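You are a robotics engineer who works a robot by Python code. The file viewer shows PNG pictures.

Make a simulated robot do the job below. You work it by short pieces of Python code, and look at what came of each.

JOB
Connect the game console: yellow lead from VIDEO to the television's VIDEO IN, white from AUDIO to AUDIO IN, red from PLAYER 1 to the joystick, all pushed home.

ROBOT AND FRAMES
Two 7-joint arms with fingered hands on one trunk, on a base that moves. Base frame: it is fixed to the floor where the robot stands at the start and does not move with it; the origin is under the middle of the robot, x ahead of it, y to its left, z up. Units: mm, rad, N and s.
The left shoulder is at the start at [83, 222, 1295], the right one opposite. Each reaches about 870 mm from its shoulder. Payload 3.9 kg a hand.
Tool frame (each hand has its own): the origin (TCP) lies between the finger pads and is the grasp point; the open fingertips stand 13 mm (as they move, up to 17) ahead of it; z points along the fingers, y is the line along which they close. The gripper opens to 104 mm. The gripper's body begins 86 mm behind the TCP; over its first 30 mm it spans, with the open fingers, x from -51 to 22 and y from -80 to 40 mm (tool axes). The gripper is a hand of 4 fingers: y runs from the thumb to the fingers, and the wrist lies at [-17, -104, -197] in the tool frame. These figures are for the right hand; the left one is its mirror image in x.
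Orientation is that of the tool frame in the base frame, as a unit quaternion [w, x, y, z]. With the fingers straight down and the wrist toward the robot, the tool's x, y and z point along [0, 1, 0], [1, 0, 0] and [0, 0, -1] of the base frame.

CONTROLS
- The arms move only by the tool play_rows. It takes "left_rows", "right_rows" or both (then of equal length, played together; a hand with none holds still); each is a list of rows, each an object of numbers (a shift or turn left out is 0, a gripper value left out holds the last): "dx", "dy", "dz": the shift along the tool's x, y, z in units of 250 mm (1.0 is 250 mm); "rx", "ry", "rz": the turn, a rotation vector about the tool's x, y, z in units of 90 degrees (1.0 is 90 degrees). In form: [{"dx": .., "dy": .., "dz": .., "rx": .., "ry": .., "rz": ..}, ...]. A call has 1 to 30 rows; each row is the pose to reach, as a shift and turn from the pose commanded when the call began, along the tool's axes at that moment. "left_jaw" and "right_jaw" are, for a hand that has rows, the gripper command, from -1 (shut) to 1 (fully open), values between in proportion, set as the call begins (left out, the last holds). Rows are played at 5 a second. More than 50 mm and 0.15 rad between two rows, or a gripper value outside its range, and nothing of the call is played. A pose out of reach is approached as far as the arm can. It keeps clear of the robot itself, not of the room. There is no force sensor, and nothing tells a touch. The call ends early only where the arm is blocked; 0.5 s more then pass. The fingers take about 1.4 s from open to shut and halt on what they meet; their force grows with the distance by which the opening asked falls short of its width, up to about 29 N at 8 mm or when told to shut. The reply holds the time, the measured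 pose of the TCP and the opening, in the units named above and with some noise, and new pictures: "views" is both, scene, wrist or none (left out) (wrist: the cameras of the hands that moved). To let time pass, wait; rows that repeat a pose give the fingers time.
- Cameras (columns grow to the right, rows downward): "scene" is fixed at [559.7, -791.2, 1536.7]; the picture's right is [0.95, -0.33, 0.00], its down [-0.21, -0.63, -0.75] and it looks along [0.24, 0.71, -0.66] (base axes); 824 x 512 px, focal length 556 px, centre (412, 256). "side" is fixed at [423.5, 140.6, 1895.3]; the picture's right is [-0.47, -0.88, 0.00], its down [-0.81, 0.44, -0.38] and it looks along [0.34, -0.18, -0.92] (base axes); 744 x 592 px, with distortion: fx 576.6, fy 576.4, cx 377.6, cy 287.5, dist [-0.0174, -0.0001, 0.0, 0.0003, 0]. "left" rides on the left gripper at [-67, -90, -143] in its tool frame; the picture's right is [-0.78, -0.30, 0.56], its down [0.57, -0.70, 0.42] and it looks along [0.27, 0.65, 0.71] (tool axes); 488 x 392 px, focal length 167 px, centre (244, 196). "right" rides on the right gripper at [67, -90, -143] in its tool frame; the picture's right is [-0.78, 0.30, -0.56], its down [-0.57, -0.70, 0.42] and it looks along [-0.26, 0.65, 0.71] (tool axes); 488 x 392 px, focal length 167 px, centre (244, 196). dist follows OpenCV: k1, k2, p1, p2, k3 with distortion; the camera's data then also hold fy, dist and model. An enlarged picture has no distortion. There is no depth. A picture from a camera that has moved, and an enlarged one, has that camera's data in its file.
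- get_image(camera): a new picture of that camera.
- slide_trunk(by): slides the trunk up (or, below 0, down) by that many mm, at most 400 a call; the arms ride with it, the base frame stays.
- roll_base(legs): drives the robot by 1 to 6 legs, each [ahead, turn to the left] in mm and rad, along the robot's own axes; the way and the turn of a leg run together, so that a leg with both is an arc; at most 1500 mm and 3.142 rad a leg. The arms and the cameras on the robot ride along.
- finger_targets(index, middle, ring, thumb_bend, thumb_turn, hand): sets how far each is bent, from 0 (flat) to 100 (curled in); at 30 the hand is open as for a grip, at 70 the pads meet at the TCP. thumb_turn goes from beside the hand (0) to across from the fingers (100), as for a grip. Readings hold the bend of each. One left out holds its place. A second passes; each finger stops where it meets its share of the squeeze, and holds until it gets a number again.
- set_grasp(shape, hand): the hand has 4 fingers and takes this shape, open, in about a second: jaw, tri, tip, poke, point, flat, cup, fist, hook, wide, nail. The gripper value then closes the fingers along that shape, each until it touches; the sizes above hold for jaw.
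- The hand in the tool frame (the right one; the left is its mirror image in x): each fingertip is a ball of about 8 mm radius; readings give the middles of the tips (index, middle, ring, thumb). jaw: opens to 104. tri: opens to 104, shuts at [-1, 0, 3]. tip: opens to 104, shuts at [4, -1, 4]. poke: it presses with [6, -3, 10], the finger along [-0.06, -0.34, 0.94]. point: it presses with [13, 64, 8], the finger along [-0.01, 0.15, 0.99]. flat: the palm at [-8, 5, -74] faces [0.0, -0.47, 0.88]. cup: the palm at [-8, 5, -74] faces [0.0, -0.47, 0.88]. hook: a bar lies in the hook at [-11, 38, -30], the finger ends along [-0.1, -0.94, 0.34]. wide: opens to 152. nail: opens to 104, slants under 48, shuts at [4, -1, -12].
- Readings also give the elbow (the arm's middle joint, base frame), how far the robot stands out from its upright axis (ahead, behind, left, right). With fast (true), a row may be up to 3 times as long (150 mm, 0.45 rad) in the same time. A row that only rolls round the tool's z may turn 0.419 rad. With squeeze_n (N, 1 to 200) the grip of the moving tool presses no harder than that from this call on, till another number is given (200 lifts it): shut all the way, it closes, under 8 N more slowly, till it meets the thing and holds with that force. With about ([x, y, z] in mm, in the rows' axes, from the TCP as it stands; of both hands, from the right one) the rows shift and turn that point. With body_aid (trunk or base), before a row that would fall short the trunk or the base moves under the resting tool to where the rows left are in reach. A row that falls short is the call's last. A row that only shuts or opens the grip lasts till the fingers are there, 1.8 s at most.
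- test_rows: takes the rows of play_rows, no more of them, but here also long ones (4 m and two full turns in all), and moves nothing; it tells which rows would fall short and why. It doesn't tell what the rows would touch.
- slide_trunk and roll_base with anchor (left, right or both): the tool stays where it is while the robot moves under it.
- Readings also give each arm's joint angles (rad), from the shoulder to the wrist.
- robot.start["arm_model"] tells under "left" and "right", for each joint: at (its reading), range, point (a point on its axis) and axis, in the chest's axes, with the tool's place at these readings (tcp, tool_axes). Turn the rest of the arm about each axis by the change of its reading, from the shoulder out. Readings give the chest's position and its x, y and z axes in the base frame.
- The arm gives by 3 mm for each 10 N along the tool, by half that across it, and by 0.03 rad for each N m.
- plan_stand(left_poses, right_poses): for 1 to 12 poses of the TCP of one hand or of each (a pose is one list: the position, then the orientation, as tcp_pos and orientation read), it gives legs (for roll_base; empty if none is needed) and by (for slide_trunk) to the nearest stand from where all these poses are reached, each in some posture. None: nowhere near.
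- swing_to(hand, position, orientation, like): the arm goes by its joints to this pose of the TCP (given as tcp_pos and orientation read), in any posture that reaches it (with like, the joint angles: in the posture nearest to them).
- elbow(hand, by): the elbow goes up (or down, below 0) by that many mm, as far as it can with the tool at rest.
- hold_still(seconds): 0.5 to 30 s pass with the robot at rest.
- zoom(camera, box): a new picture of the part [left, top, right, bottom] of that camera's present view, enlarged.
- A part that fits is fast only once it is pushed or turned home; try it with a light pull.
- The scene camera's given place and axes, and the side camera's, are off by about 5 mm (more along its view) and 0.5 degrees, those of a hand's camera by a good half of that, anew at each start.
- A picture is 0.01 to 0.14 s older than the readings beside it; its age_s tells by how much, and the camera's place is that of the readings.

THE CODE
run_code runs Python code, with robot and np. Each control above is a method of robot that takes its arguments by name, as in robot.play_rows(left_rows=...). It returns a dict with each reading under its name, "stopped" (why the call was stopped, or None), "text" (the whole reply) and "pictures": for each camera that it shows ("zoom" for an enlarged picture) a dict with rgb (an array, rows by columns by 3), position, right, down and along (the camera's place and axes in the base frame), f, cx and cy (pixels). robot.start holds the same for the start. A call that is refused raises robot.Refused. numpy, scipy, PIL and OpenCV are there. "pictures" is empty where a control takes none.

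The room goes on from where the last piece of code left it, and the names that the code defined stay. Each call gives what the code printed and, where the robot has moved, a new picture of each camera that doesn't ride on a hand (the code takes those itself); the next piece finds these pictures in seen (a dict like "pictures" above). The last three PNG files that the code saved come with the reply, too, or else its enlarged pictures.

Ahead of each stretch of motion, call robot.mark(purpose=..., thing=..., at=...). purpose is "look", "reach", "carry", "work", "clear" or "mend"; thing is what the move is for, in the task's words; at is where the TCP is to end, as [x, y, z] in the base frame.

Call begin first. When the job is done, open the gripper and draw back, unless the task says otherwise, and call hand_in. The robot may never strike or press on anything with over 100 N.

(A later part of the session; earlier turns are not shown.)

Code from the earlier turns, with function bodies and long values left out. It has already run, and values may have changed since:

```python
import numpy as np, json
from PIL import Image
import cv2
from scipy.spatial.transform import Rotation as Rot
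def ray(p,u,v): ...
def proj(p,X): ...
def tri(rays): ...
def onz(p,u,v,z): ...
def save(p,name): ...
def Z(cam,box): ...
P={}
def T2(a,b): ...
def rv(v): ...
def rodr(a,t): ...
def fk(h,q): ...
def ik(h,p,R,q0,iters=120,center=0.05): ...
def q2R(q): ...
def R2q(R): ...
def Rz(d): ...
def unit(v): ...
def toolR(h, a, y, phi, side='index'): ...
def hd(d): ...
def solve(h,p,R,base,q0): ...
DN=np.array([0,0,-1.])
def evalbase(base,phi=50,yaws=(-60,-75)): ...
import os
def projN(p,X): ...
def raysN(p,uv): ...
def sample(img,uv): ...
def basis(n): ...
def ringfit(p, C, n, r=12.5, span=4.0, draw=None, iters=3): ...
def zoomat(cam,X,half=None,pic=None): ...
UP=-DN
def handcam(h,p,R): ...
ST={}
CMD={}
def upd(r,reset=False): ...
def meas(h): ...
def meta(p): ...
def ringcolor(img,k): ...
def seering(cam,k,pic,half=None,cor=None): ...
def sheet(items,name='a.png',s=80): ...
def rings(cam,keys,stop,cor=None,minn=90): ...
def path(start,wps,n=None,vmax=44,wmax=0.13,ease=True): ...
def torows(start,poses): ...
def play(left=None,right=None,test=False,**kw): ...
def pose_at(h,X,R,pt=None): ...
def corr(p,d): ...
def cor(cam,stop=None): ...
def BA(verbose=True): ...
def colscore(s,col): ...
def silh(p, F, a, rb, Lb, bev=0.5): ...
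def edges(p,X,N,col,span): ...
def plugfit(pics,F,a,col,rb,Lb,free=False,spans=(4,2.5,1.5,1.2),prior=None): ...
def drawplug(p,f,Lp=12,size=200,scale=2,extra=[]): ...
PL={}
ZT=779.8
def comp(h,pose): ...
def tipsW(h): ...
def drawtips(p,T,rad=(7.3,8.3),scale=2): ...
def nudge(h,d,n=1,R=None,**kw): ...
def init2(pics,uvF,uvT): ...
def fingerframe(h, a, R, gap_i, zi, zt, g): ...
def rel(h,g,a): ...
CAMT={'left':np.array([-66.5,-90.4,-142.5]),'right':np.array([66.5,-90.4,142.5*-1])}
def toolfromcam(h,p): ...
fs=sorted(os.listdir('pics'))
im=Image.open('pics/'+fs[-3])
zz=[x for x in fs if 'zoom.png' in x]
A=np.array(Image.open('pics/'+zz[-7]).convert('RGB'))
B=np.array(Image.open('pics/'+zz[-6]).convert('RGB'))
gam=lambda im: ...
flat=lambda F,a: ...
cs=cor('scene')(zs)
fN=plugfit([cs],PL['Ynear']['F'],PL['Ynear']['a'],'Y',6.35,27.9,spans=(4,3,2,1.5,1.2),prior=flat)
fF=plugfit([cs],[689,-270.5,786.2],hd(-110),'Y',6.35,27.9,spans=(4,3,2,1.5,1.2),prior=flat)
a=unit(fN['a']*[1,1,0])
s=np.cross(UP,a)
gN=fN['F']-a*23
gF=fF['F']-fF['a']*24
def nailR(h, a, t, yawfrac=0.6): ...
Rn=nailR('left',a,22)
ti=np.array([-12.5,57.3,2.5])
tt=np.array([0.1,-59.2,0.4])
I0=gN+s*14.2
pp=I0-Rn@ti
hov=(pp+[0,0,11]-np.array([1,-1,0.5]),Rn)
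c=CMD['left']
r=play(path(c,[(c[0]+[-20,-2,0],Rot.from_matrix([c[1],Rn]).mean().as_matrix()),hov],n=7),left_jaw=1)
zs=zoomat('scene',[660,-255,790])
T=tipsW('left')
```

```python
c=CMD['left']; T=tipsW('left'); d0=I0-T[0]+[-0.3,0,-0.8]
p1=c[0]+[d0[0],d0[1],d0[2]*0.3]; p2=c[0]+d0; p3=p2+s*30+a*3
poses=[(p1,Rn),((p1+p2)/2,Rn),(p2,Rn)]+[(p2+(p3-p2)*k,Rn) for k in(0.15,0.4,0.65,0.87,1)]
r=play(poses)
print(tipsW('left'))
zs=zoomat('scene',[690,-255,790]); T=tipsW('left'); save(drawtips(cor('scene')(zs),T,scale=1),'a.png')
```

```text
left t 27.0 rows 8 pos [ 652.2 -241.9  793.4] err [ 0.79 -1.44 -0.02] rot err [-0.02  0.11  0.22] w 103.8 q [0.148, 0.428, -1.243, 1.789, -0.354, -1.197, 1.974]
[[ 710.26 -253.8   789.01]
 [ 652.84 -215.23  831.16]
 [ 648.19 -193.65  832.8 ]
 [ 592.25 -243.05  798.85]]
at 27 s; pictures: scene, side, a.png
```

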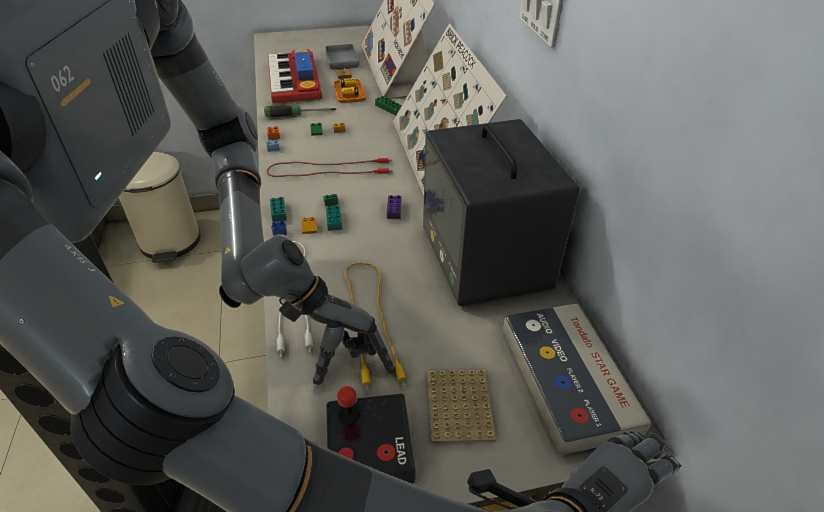

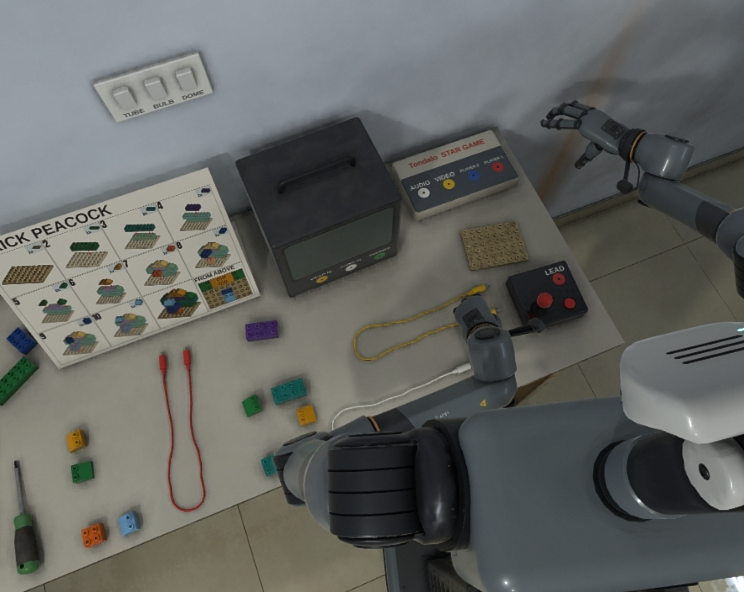

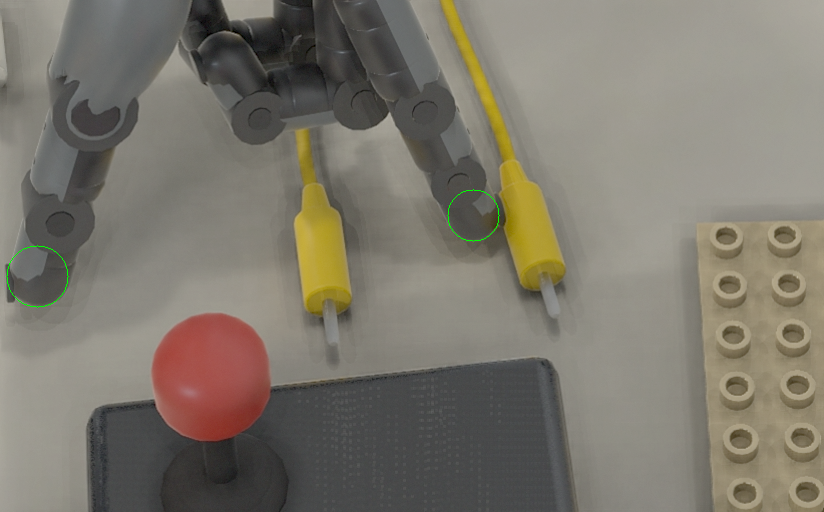

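```python
cs=cor('scene')(zs)
fN=plugfit([cs],fN['F'],fN['a'],'Y',6.35,27.9,spans=(4,3,2,1.5,1.2),prior=flat); print(fN['F'],fN['a'],fN['n'],fN['inl'])
a=unit(fN['a']*[1,1,0]); g=fN['F']-a*19; g[2]=786.2
NP={'left':np.array([-5.2,-1.8,-12.45]),'right':np.array([5.2,-1.8,-12.45])}
want=pose_at('left',[g[0],g[1],ZT+10],Rn,NP['left'])
robot.mark(purpose='reach',thing='yellow lead',at=[float(x) for x in want[0].round()])
hov=(want[0]+[0,0,4]-np.array([1.2,-1.5,0.8]),Rn); c=CMD['left']
top=(hov[0]*[1,1,0]+[0,0,c[0][2]+1],Rn)
poses=path(c,[top],n=5)+[(top[0]+(hov[0]-top[0])*k,Rn) for k in(0.3,0.75,1)]
r=play(poses,left_jaw=-0.56,squeeze_n=5)
print(r['left_fingertips']); rel('left',g,a)
zs=zoomat('scene',g); zl=zoomat('left',g,half=41); T=tipsW('left')
save(drawtips(cor('scene')(zs),T)[150:850,400:1300],'b.png'); save(drawtips(cor('left')(zl),T),'c.png')
```

```text
[ 665.3  -266.82  786.2 ] [-0.16 -0.99  0.  ] [50] 48
left t 29.1 rows 8 pos [ 669.5 -248.6  779. ] err [ 1.95 -2.2  -0.4 ] rot err [-0.09  0.06  0.4 ] w 23.1 q [0.173, 0.403, -1.22, 1.707, -0.337, -1.141, 1.969]
[[-9.3, 16.9, -11.7], [10.7, -4.3, -47.2], [29.4, -7.2, -55.2], [-1.6, -19.3, -12.5]]
index/thumb: along [1.39 0.23] side [ 19.98 -16.99] up [5.35 6.88]
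at 29 s; pictures: scene, side, b.png, c.png
```

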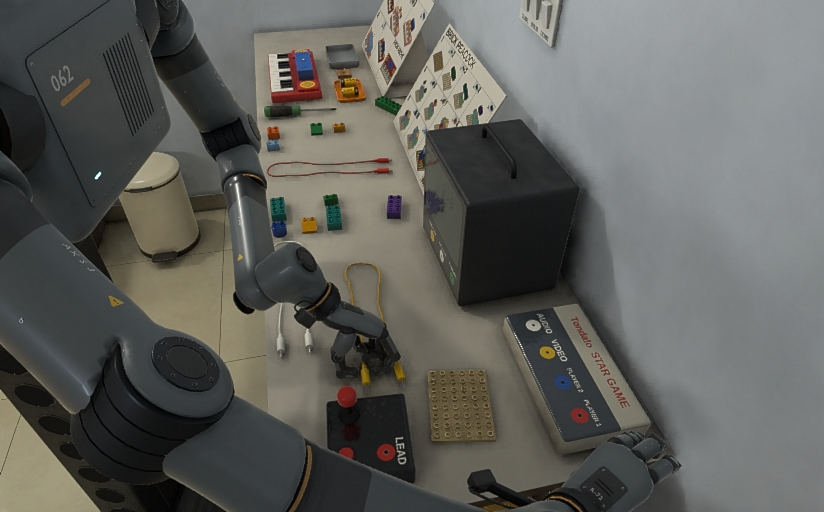

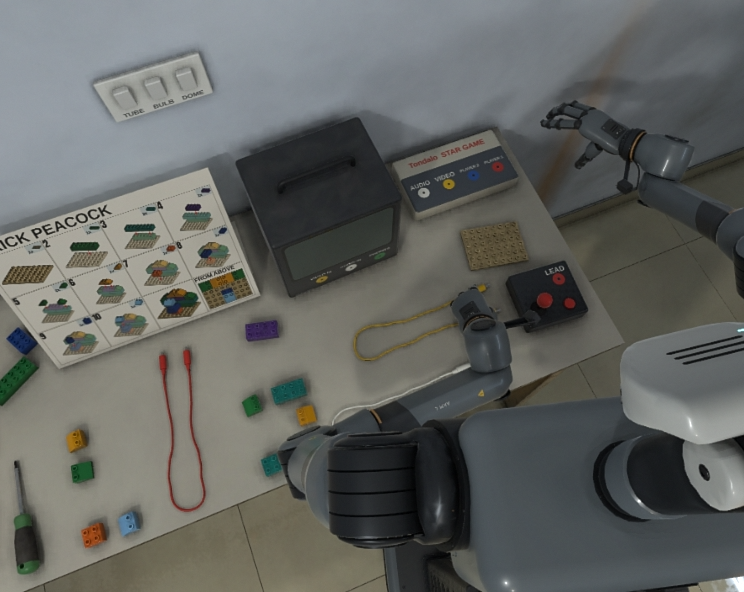

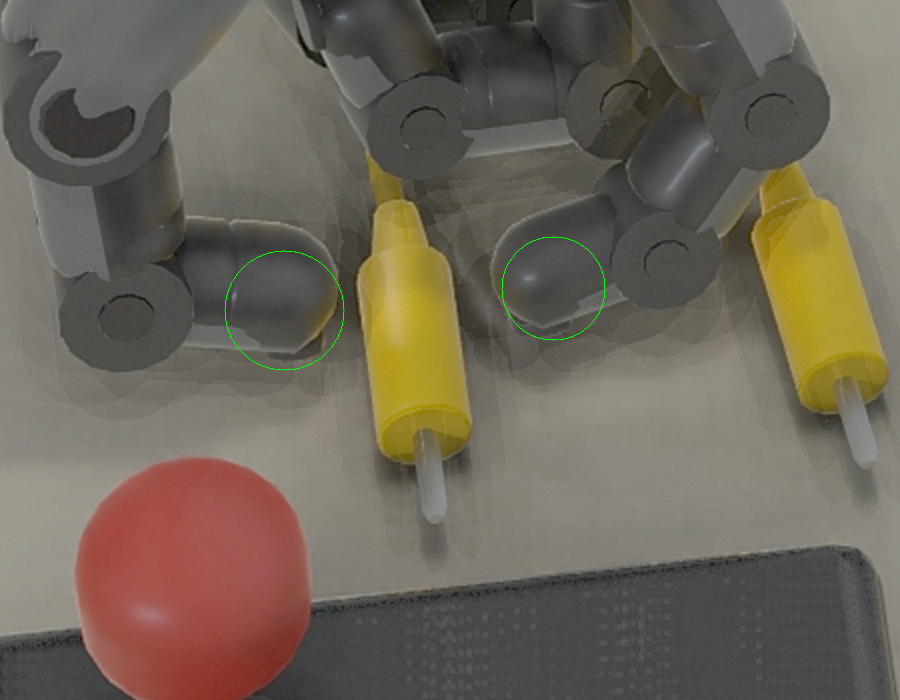

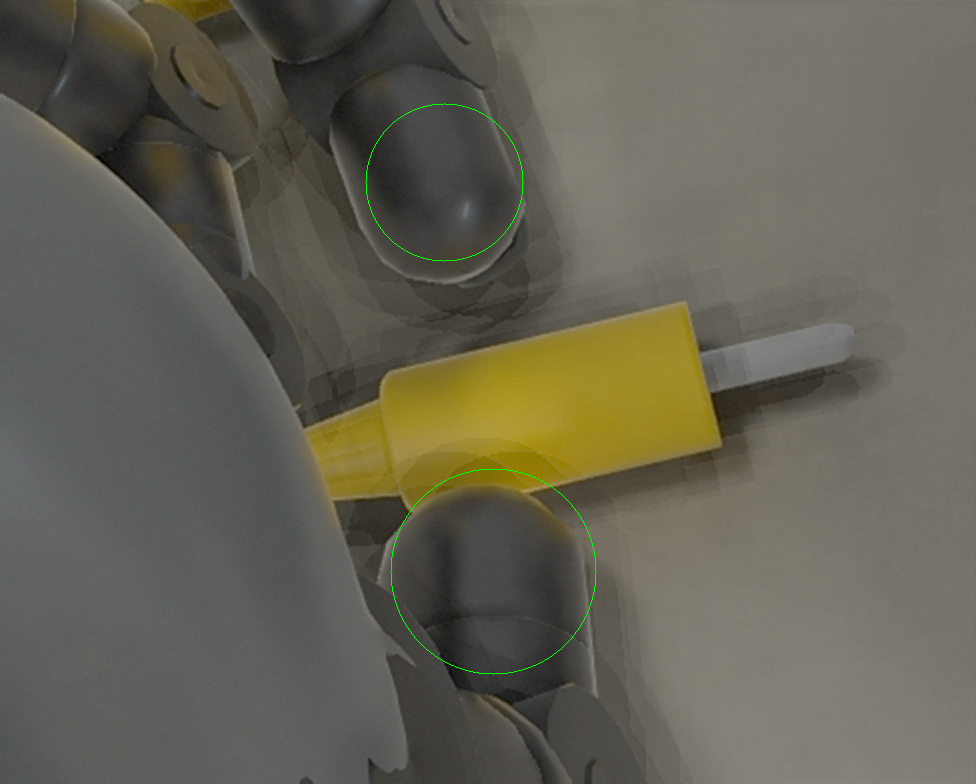

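```python
c=CMD['left']; Rr=rv(a*np.radians(1.8)*np.sign(np.cross(a,-s)[2])*-1)
print('roll check',(Rr@(-s))[2])
X=c[0]+c[1]@NP['left']; R2=Rr@c[1]
dn=pose_at('left',X-s*0.8+[0,0,-4.8],R2,NP['left'])
r=play(path(c,[dn],n=2,ease=False)); rel('left',g,a); print(r['left_fingertips'])
r=play([dn],left_jaw=-1,squeeze_n=5); rel('left',g,a); print(r['left_fingertips'])
zs=zoomat('scene',g); zl=zoomat('left',g,half=41); T=tipsW('left')
save(drawtips(cor('scene')(zs),T)[150:850,400:1300],'b.png'); save(drawtips(cor('left')(zl),T),'c.png')
```

```text
roll check -0.03141070052281103
left t 29.8 rows 2 pos [ 668.7 -249.7  775.4] err [ 1.52 -3.36  0.78] rot err [-0.21  0.07  0.27] w 22.5 q [0.168, 0.394, -1.232, 1.681, -0.387, -1.127, 1.997]
index/thumb: along [1.82 1.38] side [ 20.18 -18.04] up [2.86 2.7 ]
[[-9.0, 18.2, -12.5], [11.5, -3.0, -45.5], [30.0, -6.9, -53.9], [-1.6, -19.3, -12.5]]
left t 30.5 rows 1 pos [ 669.6 -249.   773.8] err [ 2.42 -2.66 -0.82] rot err [-0.21  0.07  0.27] w 11.7 q [0.168, 0.394, -1.232, 1.679, -0.389, -1.126, 1.998]
index/thumb: along [ 1.89 -1.2 ] side [ 12.99 -12.93] up [0.02 1.88]
[[-7.9, 10.3, -11.0], [11.5, -3.0, -45.5], [30.0, -6.9, -53.9], [-1.1, -14.8, -13.9]]
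at 30 s; pictures: scene, side, b.png, c.png
```

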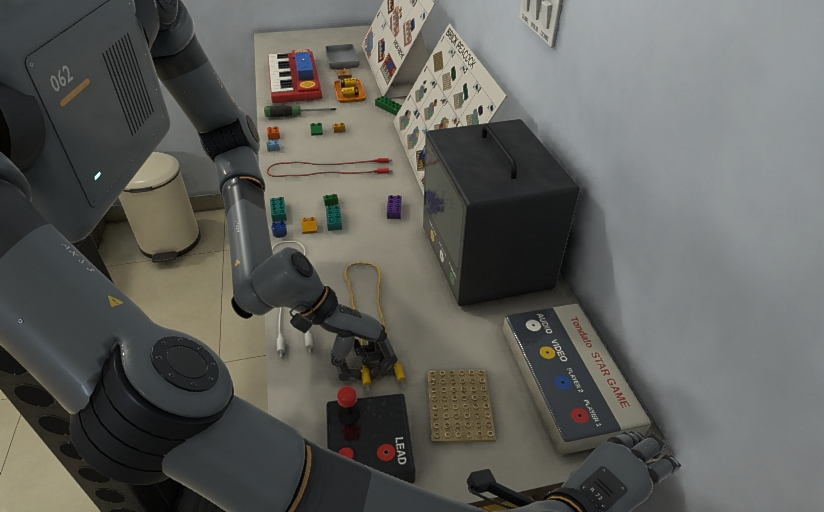

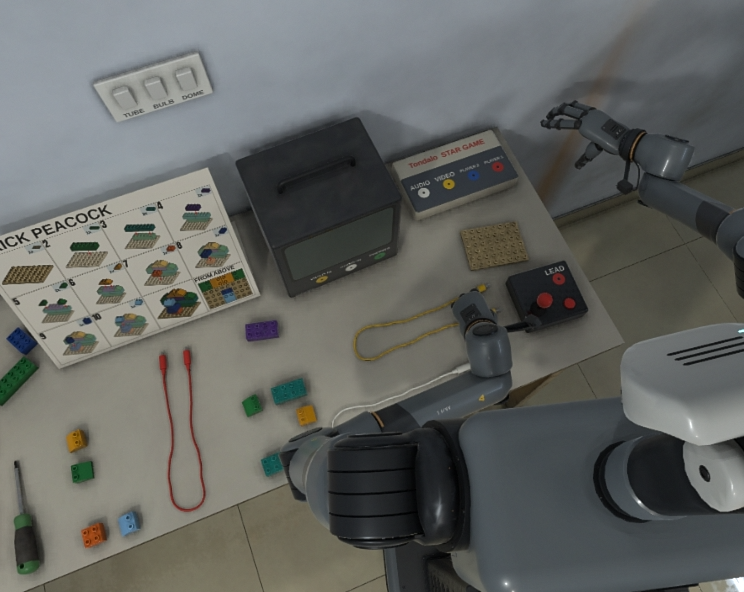

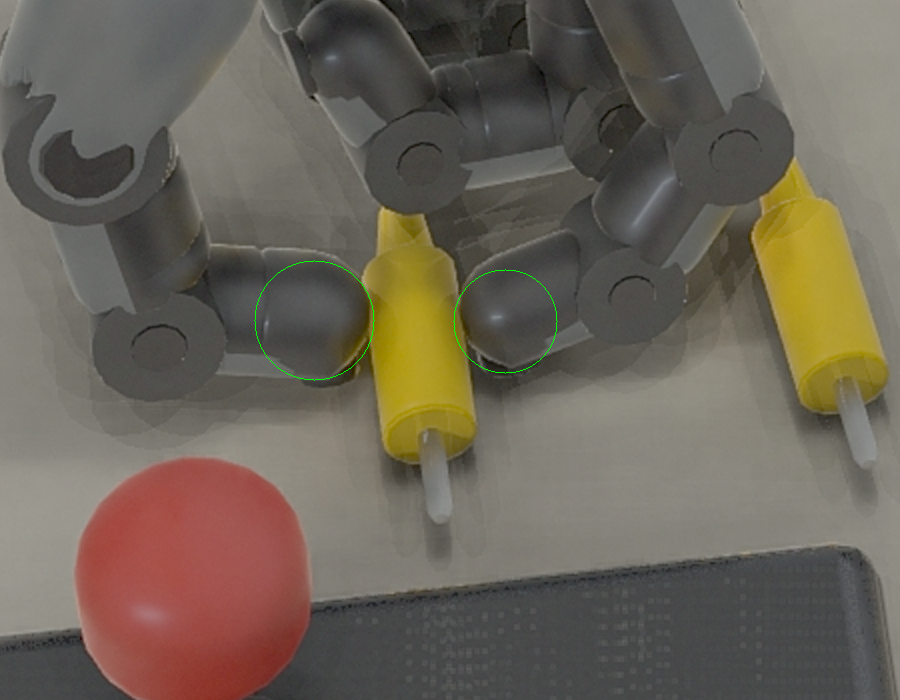

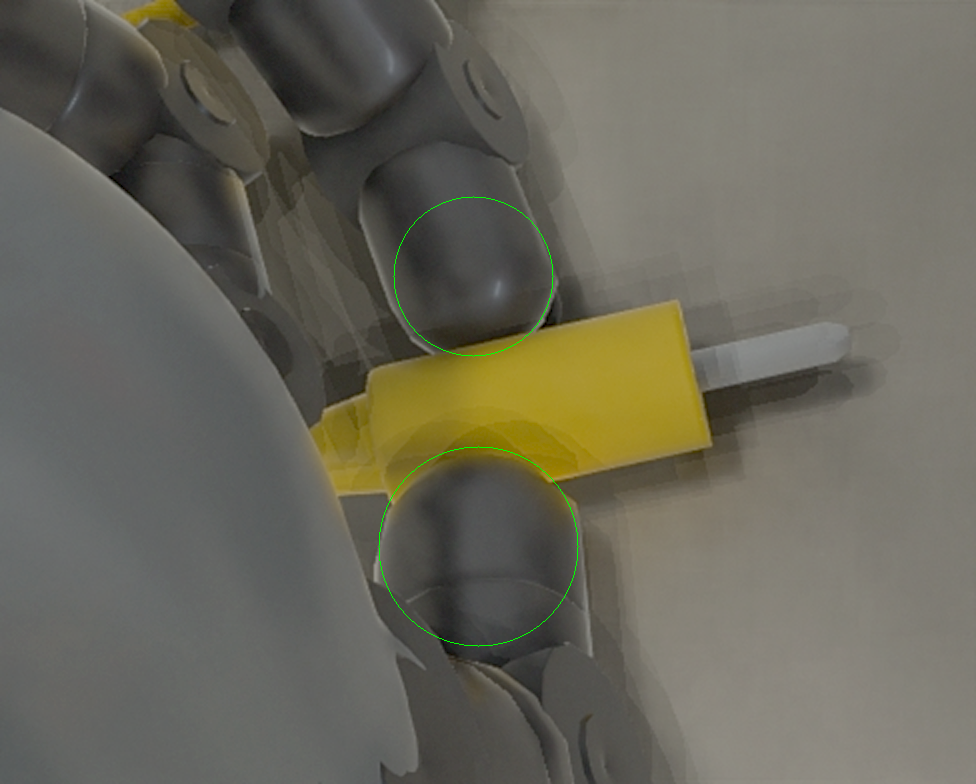

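```python
robot.mark(purpose='carry',thing='yellow lead',at=[956,-325,850])
r=nudge('left',[0,0,48],n=6)
print(r['left_fingertips'],r['left_bend'],r['left_width'])
p,R=meas('left'); G=p+R@NP['left']
zs=zoomat('scene',G); zl=zoomat('left',G+a*8,half=41); cs,cl=cor('scene')(zs),cor('left')(zl)
f=plugfit([cs,cl],G+a*19+[0,0,-2],a,'Y',6.35,27.9,spans=(4,3,2,1.5,1.2)); print(f['F'],f['a'],f['n'],f['inl'],f['mad'])
pt,Rt=toolfromcam('left',zl); print('in tool',Rt.T@(f['F']-pt),Rt.T@f['a'])
save(np.hstack([drawplug(cs,f,13,size=260),drawplug(cl,f,13,size=260)]),'a.png')
```

```text
left t 32.1 rows 6 pos [ 669.9 -247.7  822.2] err [ 2.72 -1.36 -0.42] rot err [-0.21  0.07  0.27] w 7.7 q [0.173, 0.426, -1.208, 1.838, -0.34, -1.243, 1.927]
[[-7.8, 9.3, -11.7], [10.7, -3.0, -52.5], [29.6, -6.6, -60.2], [-1.3, -16.0, -12.6]] [75.0, 97.0, 99.0, 50.0, 100.0] 7.7
[ 663.94 -265.75  833.19] [-0.22 -0.97  0.05] [44, 37] 64 0.0903241316381787
in tool [-20.3   -7.05  -3.77] [-0.91 -0.23  0.34]
at 32 s; pictures: scene, side, a.png
```

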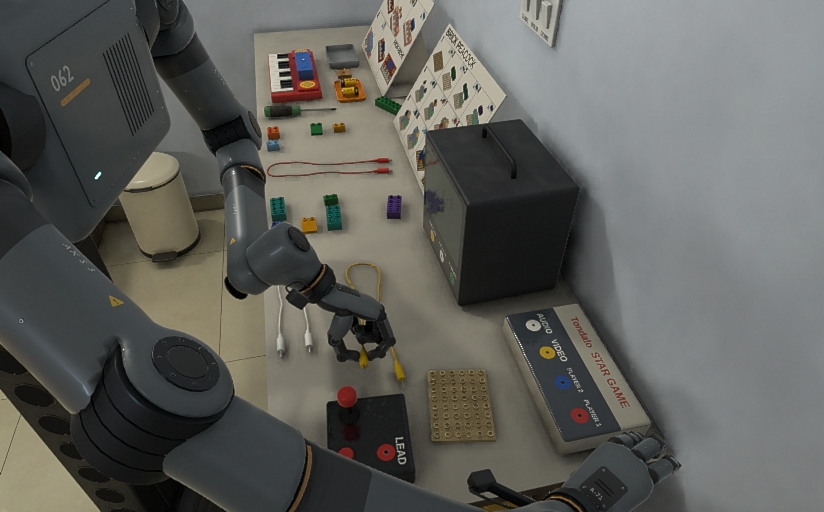

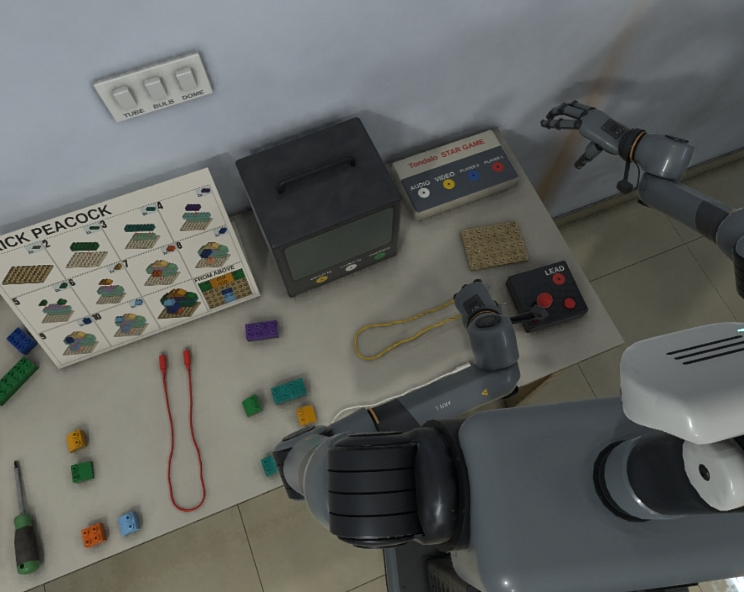

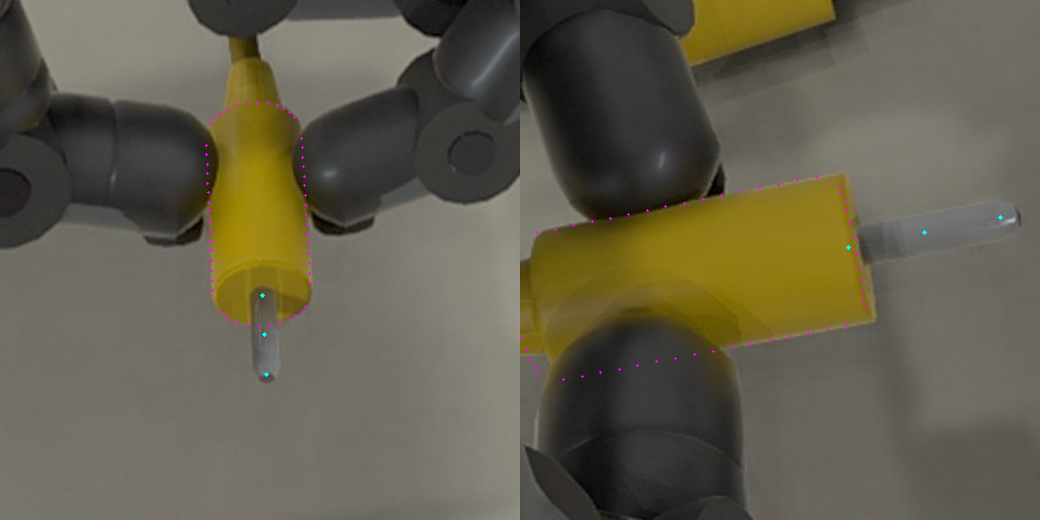

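```python
# obstacle boxes: centre xy, heading, half sizes, z range
BOX={'table':([780,400],-5.6,[290,930],[740,ZT]),
'console':([982,-357],-6,[70,124],[ZT,821.3]),
'tv':([979,-41],-3.8,[100,118],[ZT,1018]),
'joy':([642,-371],-11.5,[59,64],[ZT,820]),
'ball':([622,-335],0,[15,15],[ZT,882]),
'plate':([792,-340],-13,[50,66],[ZT,791]),
'wall':([1165,-300],-5.6,[90,1500],[0,2500])}
def sdist(X,b):
    c,h,hs,z=b; d=(np.atleast_2d(X)-[c[0],c[1],(z[0]+z[1])/2])@Rz(h); e=np.abs(d)-[hs[0],hs[1],(z[1]-z[0])/2]
    return np.linalg.norm(np.maximum(e,0),axis=1)+np.minimum(e.max(1),0)
HS={'cam':([-69,-97,-150],17),'stalk':([-40,-85,-150],10),'collar':([15,-68,-145],40),'wrist':([17,-104,-197],50),'palmI':([-8,15,-85],17),'palmR':([36,15,-88],16),
'thbase':([-3,-45,-85],20),'thMP':([-2,-45,-45],12),'thIP':([-1,-38,-15],10),'iDIP':([-9,27,-14],9),'iPIP':([-11,42,-36],10),'mPIP':([12,35,-31],10),'rPIP':([36,33,-37],10),'rDIP':([32,4,-39],10)}
def clear(h,pose,q=None,show=4):
    p,R=pose; out=[]
    for n,(c,rad) in HS.items():
        c=np.array(c,float)*([1,1,1] if h=='left' else [-1,1,1])
        for bn,b in BOX.items(): out.append((float(sdist(p+R@c,b)[0]-rad),n,bn))
    if q is not None:
        for k in np.linspace(0,1,7):
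            for bn,b in BOX.items(): out.append((float(sdist(q[3]*k+q[5]*(1-k),b)[0]-50),'fore',bn))
    out.sort(); return [(round(d),n,b) for d,n,b in out[:show]]
def curbase():
    c=ST['chest position']; ax=ST['chest axes'][0]; return (c[0],c[1],np.degrees(np.arctan2(ax[1],ax[0])),c[2])
def plugpose(h,Ft,at,Fw,aw,yw,tilt=0):
    # tool pose that puts the held plug's face at Fw, axis aw, tool y toward yw; tilt leans the hand further back about the pinch line
    aw=unit(aw); yw=unit(yw-aw*(aw@yw)); yt=unit(np.array([0,1.,0])-at*at[1])
    R=np.c_[aw,yw,np.cross(aw,yw)]@np.c_[at,yt,np.cross(at,yt)].T
    if tilt:
        ax=unit(np.cross(R[:,2],aw)); R=rv(ax*np.radians(tilt))@R
        Fw=Fw+(aw-R@at)*13
    return np.array(Fw)-R@Ft,R
Ft,at=Rt.T@(f['F']-pt),Rt.T@f['a']
for yaw in(-45,-60,-75,-90):
  for tilt in(0,5):
    ps=plugpose('left',Ft,at,P['cV'],DN,hd(yaw),tilt); q,e1,e2,pts=solve('left',*ps,curbase(),[0.9,0.2,-1.4,0.9,-0.1,-0.9,0.7])
    print(yaw,tilt,q,round(e1,1),'cam',(ps[0]+ps[1]@CAMT['left']).round(),'wr',pts[5].round(),'el',pts[3].round(),clear('left',ps,pts))
```

```text
-45 0 [ 1.05 -0.37 -2.54  0.14  1.27 -1.1   1.24] 90.5 cam [ 795. -370.  807.] wr [ 753. -344.  962.] el [ 572.  -86. 1121.] [(-2, 'cam', 'plate'), (4, 'thIP', 'console'), (9, 'cam', 'table'), (13, 'iDIP', 'console')]
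-45 5 [ 1.08 -0.37 -2.54  0.19  1.13 -1.07  1.25] 70.9 cam [ 795. -370.  820.] wr [ 738. -357.  965.] el [ 575.  -90. 1126.] [(5, 'thIP', 'console'), (12, 'cam', 'plate'), (13, 'iDIP', 'console'), (15, 'thMP', 'console')]
-60 0 [ 0.95 -0.3  -2.54  0.09  0.59 -0.9   1.35] 21.0 cam [ 789. -327.  807.] wr [ 749. -316.  929.] el [ 576.  -63. 1100.] [(-2, 'cam', 'plate'), (4, 'thIP', 'console'), (9, 'cam', 'table'), (12, 'thMP', 'console')]
-60 5 [ 1.02 -0.23 -2.54  0.21  0.5  -0.88  1.37] 7.3 cam [ 789. -327.  820.] wr [ 759. -310.  926.] el [ 600.  -59. 1112.] [(5, 'thIP', 'console'), (12, 'cam', 'plate'), (13, 'iDIP', 'console'), (14, 'thMP', 'console')]
-75 0 [ 0.85  0.02 -1.53  0.4  -0.95 -0.79  1.36] 0.0 cam [ 794. -283.  807.] wr [ 764. -254.  898.] el [ 630.   -7. 1096.] [(-2, 'cam', 'plate'), (4, 'thIP', 'console'), (9, 'cam', 'table'), (10, 'thMP', 'console')]
-75 5 [ 0.85  0.08 -1.48  0.51 -0.89 -0.74  1.29] 0.0 cam [ 794. -283.  820.] wr [ 772. -253.  913.] el [ 641.    6. 1098.] [(5, 'thIP', 'console'), (12, 'cam', 'plate'), (13, 'iDIP', 'console'), (13, 'thMP', 'console')]
-90 0 [ 0.85  0.21 -1.5   0.57 -1.34 -0.63  1.6 ] 0.0 cam [ 810. -243.  807.] wr [ 789. -207.  898.] el [ 663.   37. 1103.] [(4, 'thIP', 'console'), (9, 'cam', 'table'), (10, 'thMP', 'console'), (13, 'iDIP', 'console')]
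-90 5 [ 0.85  0.24 -1.45  0.62 -1.29 -0.54  1.57] 0.0 cam [ 811. -243.  820.] wr [ 797. -208.  913.] el [ 668.   44. 1106.] [(5, 'thIP', 'console'), (13, 'iDIP', 'console'), (13, 'thMP', 'console'), (23, 'iPIP', 'console')]
at 32 s; pictures: none, as the robot has not moved
```

```python
def checkpath(h,poses,q0=None,verbose=True):
    q=np.array(q0 if q0 is not None else ST[h+'_joint angles']); worst=[]
    for ps in poses:
        q,e1,e2,pts=solve(h,*ps,curbase(),q); cl_=clear(h,ps,pts,2)
        if verbose: print(ps[0].round(),q,round(e1,1),cl_)
def slerp(R0,R1,k): return rv(Rot.from_matrix(R1@R0.T).as_rotvec()*k)@R0
hovV=plugpose('left',Ft,at,P['cV']+[0,0,27],DN,hd(-84),4)
c=CMD['left']
m1=(np.array([760,-275,885.]),slerp(c[1],hovV[1],0.35)); m2=(np.array([905,-315,905.]),slerp(c[1],hovV[1],0.82))
Lp=path(c,[m1,m2,hovV]); checkpath('left',Lp); print(play(Lp,test=True))
```

```text
[ 676. -249.  831.] [ 0.06  0.32 -1.1   1.82 -0.43 -1.23  1.72] 0.0 [(56, 'thIP', 'joy'), (57, 'thIP', 'table')]
[ 688. -253.  842.] [ 0.03  0.26 -1.05  1.81 -0.49 -1.23  1.58] 0.0 [(59, 'thIP', 'joy'), (62, 'iDIP', 'joy')]
[ 701. -257.  853.] [ 0.05  0.23 -1.03  1.79 -0.52 -1.24  1.48] 0.0 [(64, 'thIP', 'joy'), (65, 'thIP', 'ball')]
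[ 717. -262.  864.] [ 0.09  0.22 -1.02  1.77 -0.54 -1.25  1.39] 0.0 [(69, 'thIP', 'ball'), (70, 'thIP', 'joy')]
[ 734. -267.  875.] [ 0.14  0.22 -1.02  1.75 -0.56 -1.25  1.3 ] 0.0 [(75, 'thMP', 'ball'), (75, 'thIP', 'joy')]
[ 752. -273.  883.] [ 0.2   0.22 -1.03  1.71 -0.57 -1.24  1.22] 0.0 [(80, 'thIP', 'joy'), (84, 'thMP', 'ball')]
[ 772. -279.  888.] [ 0.26  0.23 -1.04  1.66 -0.59 -1.22  1.16] 0.0 [(83, 'thIP', 'joy'), (92, 'thIP', 'plate')]
[ 793. -285.  893.] [ 0.32  0.25 -1.05  1.61 -0.6  -1.18  1.09] 0.0 [(83, 'cam', 'ball'), (91, 'thIP', 'joy')]
[ 815. -291.  897.] [ 0.38  0.26 -1.07  1.55 -0.62 -1.13  1.04] 0.0 [(72, 'cam', 'ball'), (94, 'thIP', 'plate')]
[ 836. -298.  900.] [ 0.44  0.28 -1.09  1.49 -0.64 -1.08  0.99] 0.0 [(62, 'cam', 'ball'), (95, 'stalk', 'ball')]
[ 858. -304.  903.] [ 0.5   0.29 -1.11  1.42 -0.66 -1.01  0.94] 0.0 [(58, 'cam', 'ball'), (96, 'stalk', 'ball')]
[ 880. -309.  904.] [ 0.55  0.3  -1.13  1.34 -0.7  -0.94  0.91] 0.0 [(63, 'cam', 'ball'), (94, 'thIP', 'console')]
[ 901. -314.  905.] [ 0.59  0.31 -1.14  1.26 -0.75 -0.87  0.89] 0.0 [(77, 'cam', 'ball'), (81, 'thIP', 'console')]
[ 921. -318.  901.] [ 0.63  0.3  -1.16  1.17 -0.81 -0.79  0.91] 0.0 [(69, 'thIP', 'console'), (80, 'cam', 'joy')]
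[ 939. -322.  890.] [ 0.67  0.29 -1.18  1.04 -0.92 -0.7   0.97] 0.0 [(54, 'thIP', 'console'), (67, 'iDIP', 'console')]
[ 956. -325.  877.] [ 0.71  0.26 -1.2   0.89 -1.05 -0.63  1.08] 0.0 [(42, 'thIP', 'console'), (52, 'thMP', 'console')]
[ 969. -327.  866.] [ 0.76  0.23 -1.24  0.75 -1.17 -0.59  1.21] 0.0 [(32, 'thIP', 'console'), (39, 'thMP', 'console')]
every row is in reach
left fingertips at the last pose, as now bent (base frame): [[958.0, -338.0, 866.0], [928.0, -323.0, 896.0], [927.0, -315.0, 915.0], [957.0, -312.0, 867.0]]
at 32 s; pictures: scene, side
```

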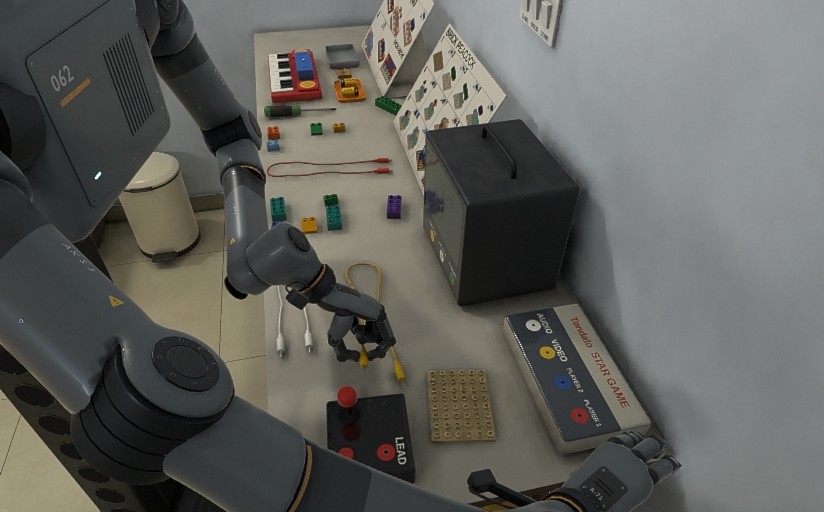

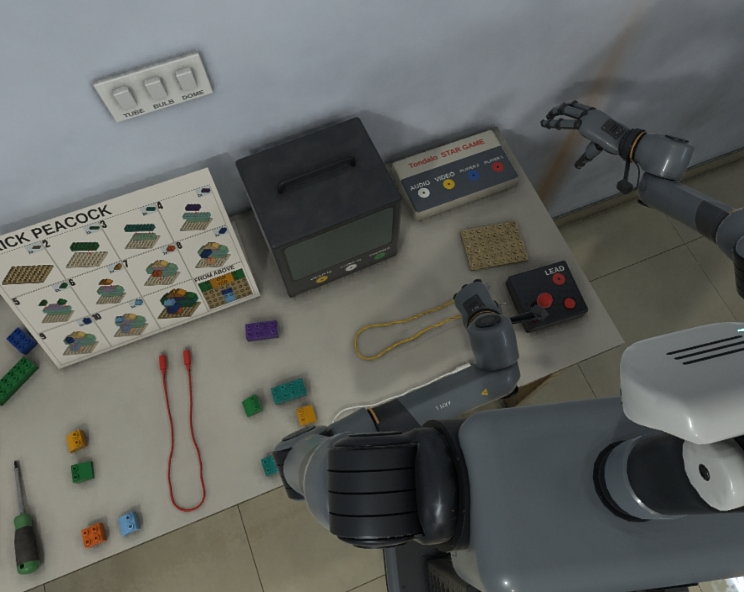

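```python
zl_prev=zl; fprev=f
r=play(Lp); print(r['left_fingertips'],r['left_bend'],r['left_width'],r['left_elbow'],r['chest position'])
p,R=meas('left'); Fw=p+R@Ft
pl=robot.get_image(camera='left')['pictures']['left']; pr=robot.get_image(camera='right')['pictures']['right']
zl=zoomat('left',Fw+[0,0,-5],half=41,pic=cor('left')(pl)); zr=zoomat('right',Fw+[0,0,-5],half=41,pic=cor('right')(pr)); zs=zoomat('scene',Fw)
save(np.hstack([pl['rgb'],pr['rgb']]),'a.png'); save(np.hstack([gam(zl['rgb']),gam(zr['rgb'])]),'b.png'); save(zs,'c.png')
```

```text
left t 36.0 rows 17 pos [ 971.7 -327.5  866.5] err [ 2.26 -0.75  0.22] rot err [-0.15 -0.12  0.12] w 6.4 q [0.958, 0.276, -1.689, 0.77, -0.82, -0.724, 1.368]
[[-7.7, 8.8, -11.1], [11.2, -2.0, -56.4], [29.7, -5.6, -61.4], [-1.1, -13.8, -13.4]] [75.0, 100.0, 100.0, 50.0, 100.0] 6.4 [682.8, 41.7, 1126.1] [299.9, -58.1, 1292.6]
at 38 s; pictures: scene, side, a.png, b.png, c.png
```

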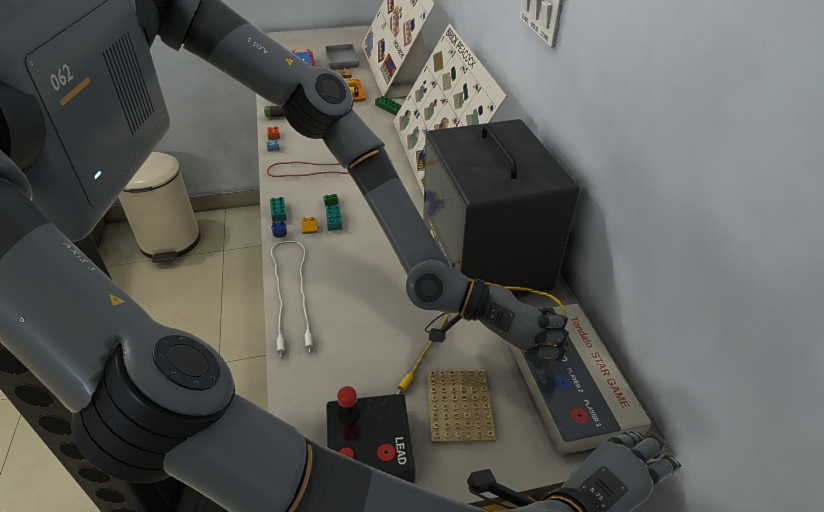

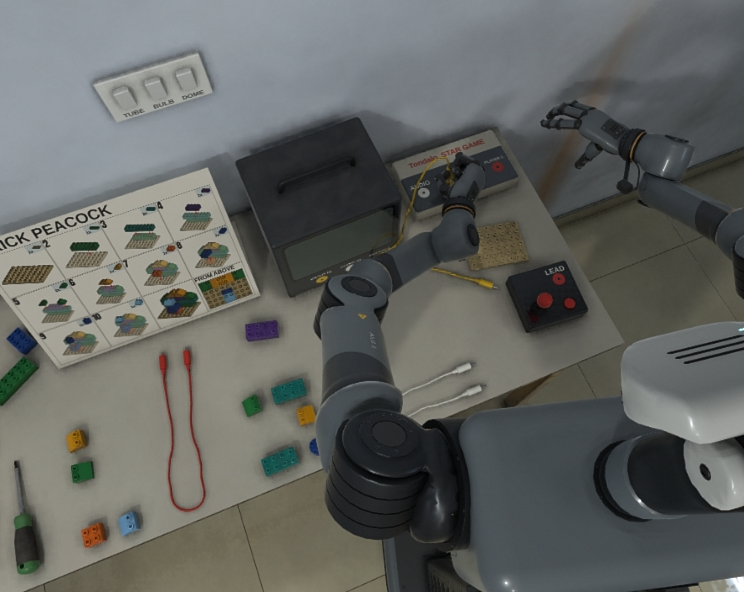

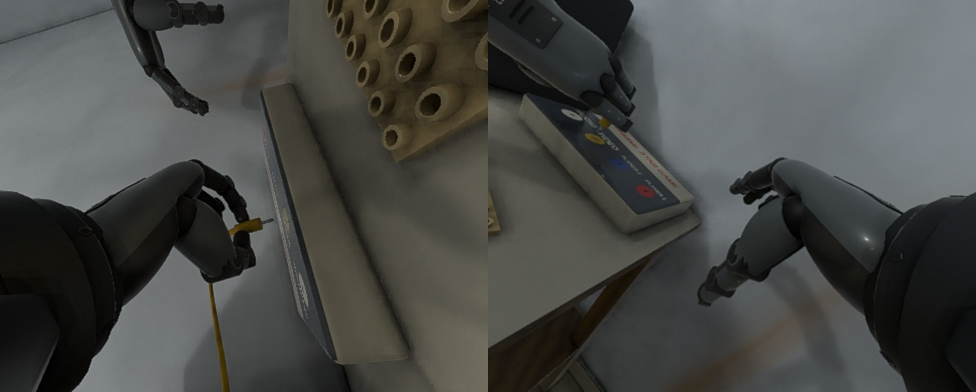

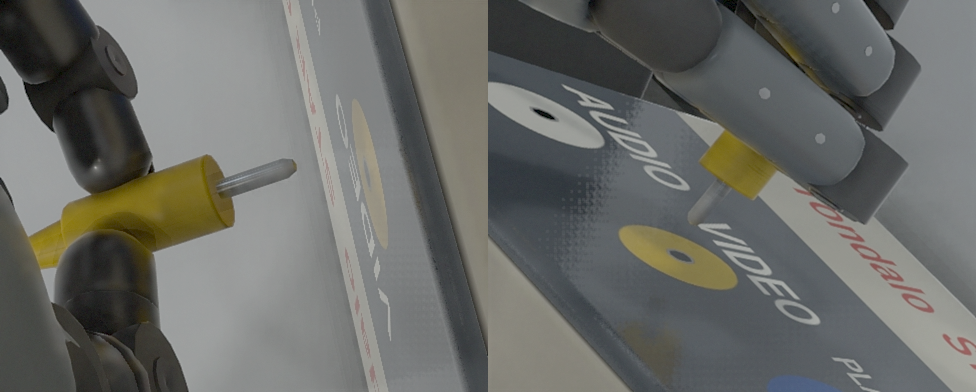

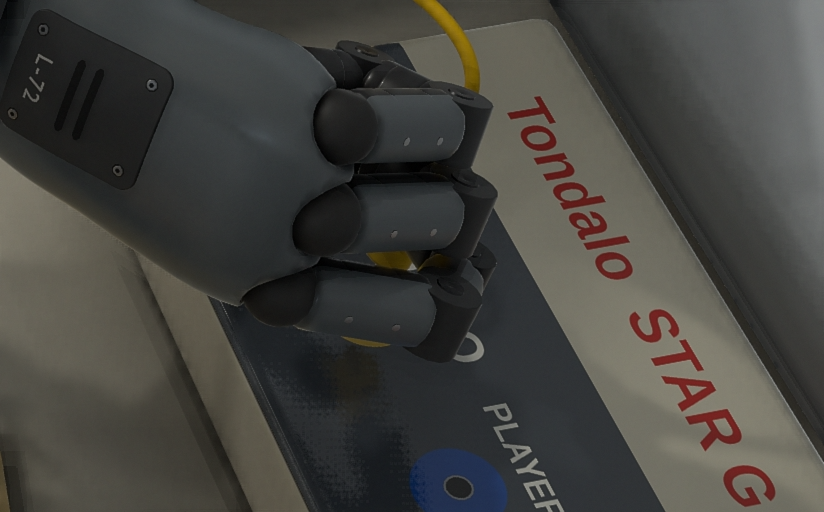

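```python
def anchor(p,X,uv):
    # shifts the camera sideways so that X is seen at uv
    d=raysN(p,np.array(uv,float))[0]; v=X-p['position']; q=dict(p); q['position']=p['position']+(v-d*(v@d)); return q
cl,cr=cor('left')(zl),cor('right')(zr)
fr=ringfit(cr,onz(cr,680-488,256,P['cV'][2]),UP,span=4); print(fr['C'],fr['r'],fr['n'],fr['uv'])
print('left pred',projN(cl,P['cV']))
im=cv2.resize(gam(zl['rgb'])[80:280,270:420],None,fx=4,fy=4,interpolation=cv2.INTER_CUBIC); save(im,'b.png')
cl2=anchor(cl,P['cV'],(369.5,176)); cr2=anchor(cr,P['cV'],fr['uv']); print(cl2['position']-cl['position'],cr2['position']-cr['position'])
tip,e=tri([ray(cl2,297,165),ray(cr2,689-488,225)]); F0,e2=tri([ray(cl2,219,191),ray(cr2,727-488,178)]); print(tip,e,F0,e2,np.linalg.norm(tip-F0),unit(tip-F0))
f=plugfit([cl2,cr2],F0,unit(tip-F0),'Y',6.35,27.9,spans=(2,1.5,1.2),prior=lambda F,a:(F+a*13.1-tip)*2); print(f['F'],f['a'],f['n'],f['inl'],f['mad'])
pt,Rt=toolfromcam('left',zl); pt=pt+cl2['position']-cl['position']; print('in tool',Rt.T@(f['F']-pt),Rt.T@f['a'],'tip-socket',f['F']+f['a']*13.1-P['cV'])
save(np.hstack([drawplug(cl2,f,13.1,size=260),drawplug(cr2,f,13.1,size=260)]),'a.png')
```

```text
[ 957.62 -322.67  821.26] 12.650547531649641 120 [191.97 257.48]
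left pred [[376.48 172.53]]
[-0.28 -0.29 -1.21] [ 0.28 -0.91 -0.99]
[ 952.54 -327.55  832.64] [0.1, 0.1] [ 957.01 -326.91  846.62] [0.49, 0.49] 14.6935502107804 [-0.3  -0.04 -0.95]
[ 956.76 -327.11  846.27] [-0.32 -0.03 -0.95] [39, 24] 63 0.08528174833030035
in tool [-22.29  -5.97  -4.7 ] [-0.97 -0.22  0.09] tip-socket [-3.88 -2.39 12.62]
at 38 s; pictures: b.png, a.png
```

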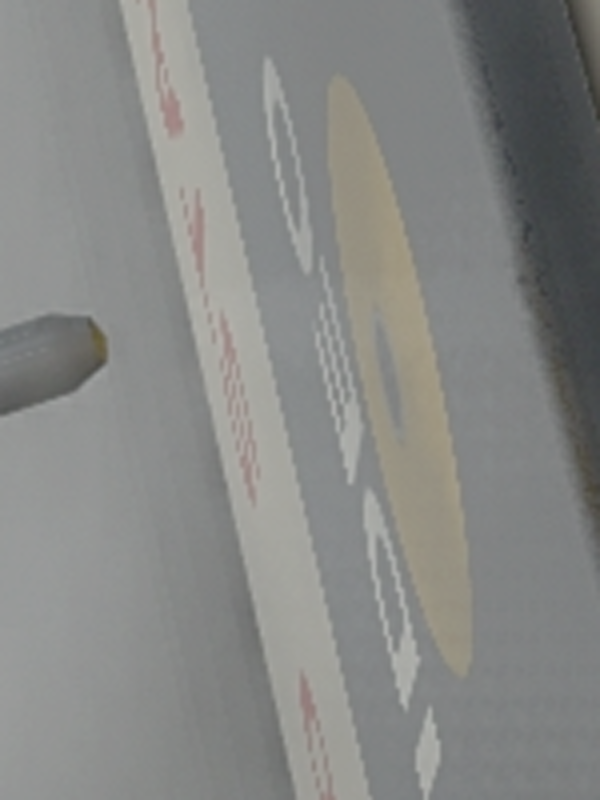

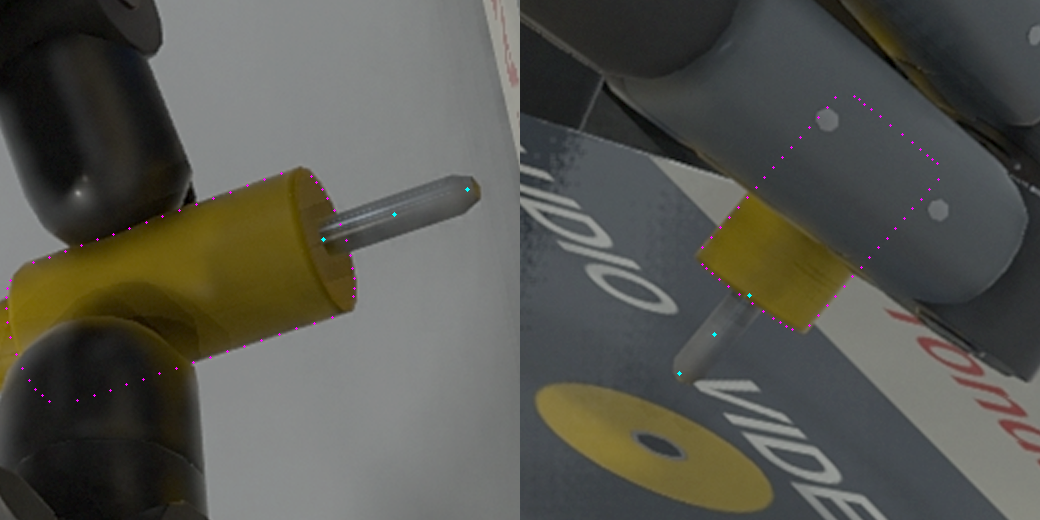

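```python
LP={'Y':14.0,'W':14.0,'R':9.8}
cl2=anchor(cl,P['cV'],(367,173.8))
tip,e=tri([ray(cl2,296,165.3),ray(cr2,689.5-488,224)])
f=plugfit([cl2,cr2],f['F'],f['a'],'Y',6.35,27.9,spans=(1.5,1.2),prior=lambda F,a:(F+a*14-tip)*2); print(f['F'],f['a'],f['inl'],tip-P['cV'],e)
def movetip(h,tipnow,tipgoal,Rd=np.eye(3),n=3,via=None,**kw):
    # moves the commanded pose so that the point now at tipnow goes to tipgoal, turning by Rd about it
    p,R=CMD[h]; pm,Rm=meas(h); loc=Rm.T@(tipnow-pm); X=p+R@loc
    goal=(X+(tipgoal-tipnow)-Rd@R@loc,Rd@R)
    wps=[goal] if via is None else [(X+(via-tipnow)-Rd@R@loc,Rd@R),goal]
    return play(**{h:path(CMD[h],wps,n=n,ease=n>2)},**kw)
ax=unit(np.cross(f['a'],DN)); Rd=rv(ax*np.radians(5))
p,R=meas('left'); fin=(P['cV']-Rd@(f['F']-p)+[-5,0,0],Rd@R); print(clear('left',fin),fin[0]+fin[1]@CAMT['left'])
tipT=R.T@(tip-p); aT=R.T@f['a']
robot.mark(purpose='work',thing='yellow plug into VIDEO',at=[float(x) for x in fin[0].round()])
r=movetip('left',tip,P['cV']+[0,0,3.5],Rd,n=4,via=P['cV']+[0,0,8])
def look2(X,half=28):
    pl=robot.get_image(camera='left')['pictures']['left']; pr=robot.get_image(camera='right')['pictures']['right']
    zl=zoomat('left',X,half=41,pic=cor('left')(pl)); zr=zoomat('right',X,half=41,pic=cor('right')(pr))
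    return zl,zr
def crop(p,X,s=90,k=3):
    u,v=projN(p,X)[0].astype(int); u0=int(np.clip(u-s,0,p['rgb'].shape[1]-2*s)); v0=int(np.clip(v-s,0,p['rgb'].shape[0]-2*s))
    im=cv2.resize(gam(p['rgb'])[v0:v0+2*s,u0:u0+2*s],None,fx=k,fy=k,interpolation=cv2.INTER_CUBIC)
    q=dict(p); q['rgb']=im; q['f']=p['f']*k; q['cx']=(p['cx']-u0)*k; q['cy']=(p['cy']-v0)*k
    return q
zl,zr=look2(P['cV']+[0,0,8]); cl,cr=cor('left')(zl),cor('right')(zr)
ql,qr=crop(cl,P['cV']+[0,0,10]),crop(cr,P['cV']+[0,0,8])
save(np.hstack([ql['rgb'],qr['rgb']]),'a.png')
```

```text
[ 956.98 -326.76  846.02] [-0.34 -0.03 -0.94] 61 [-3.47 -2.03 11.33] [0.02, 0.02]
[(7, 'thIP', 'console'), (7, 'cam', 'plate'), (9, 'cam', 'table'), (12, 'thMP', 'console')] [ 800.02 -258.05  806.89]
left t 39.5 rows 4 pos [ 970.9 -326.3  859.7] err [ 1.   -1.33 -0.25] rot err [-0.07  0.42  0.24] w 6.1 q [0.941, 0.216, -1.726, 0.665, -0.894, -0.777, 1.421]
at 40 s; pictures: scene, side, a.png
```

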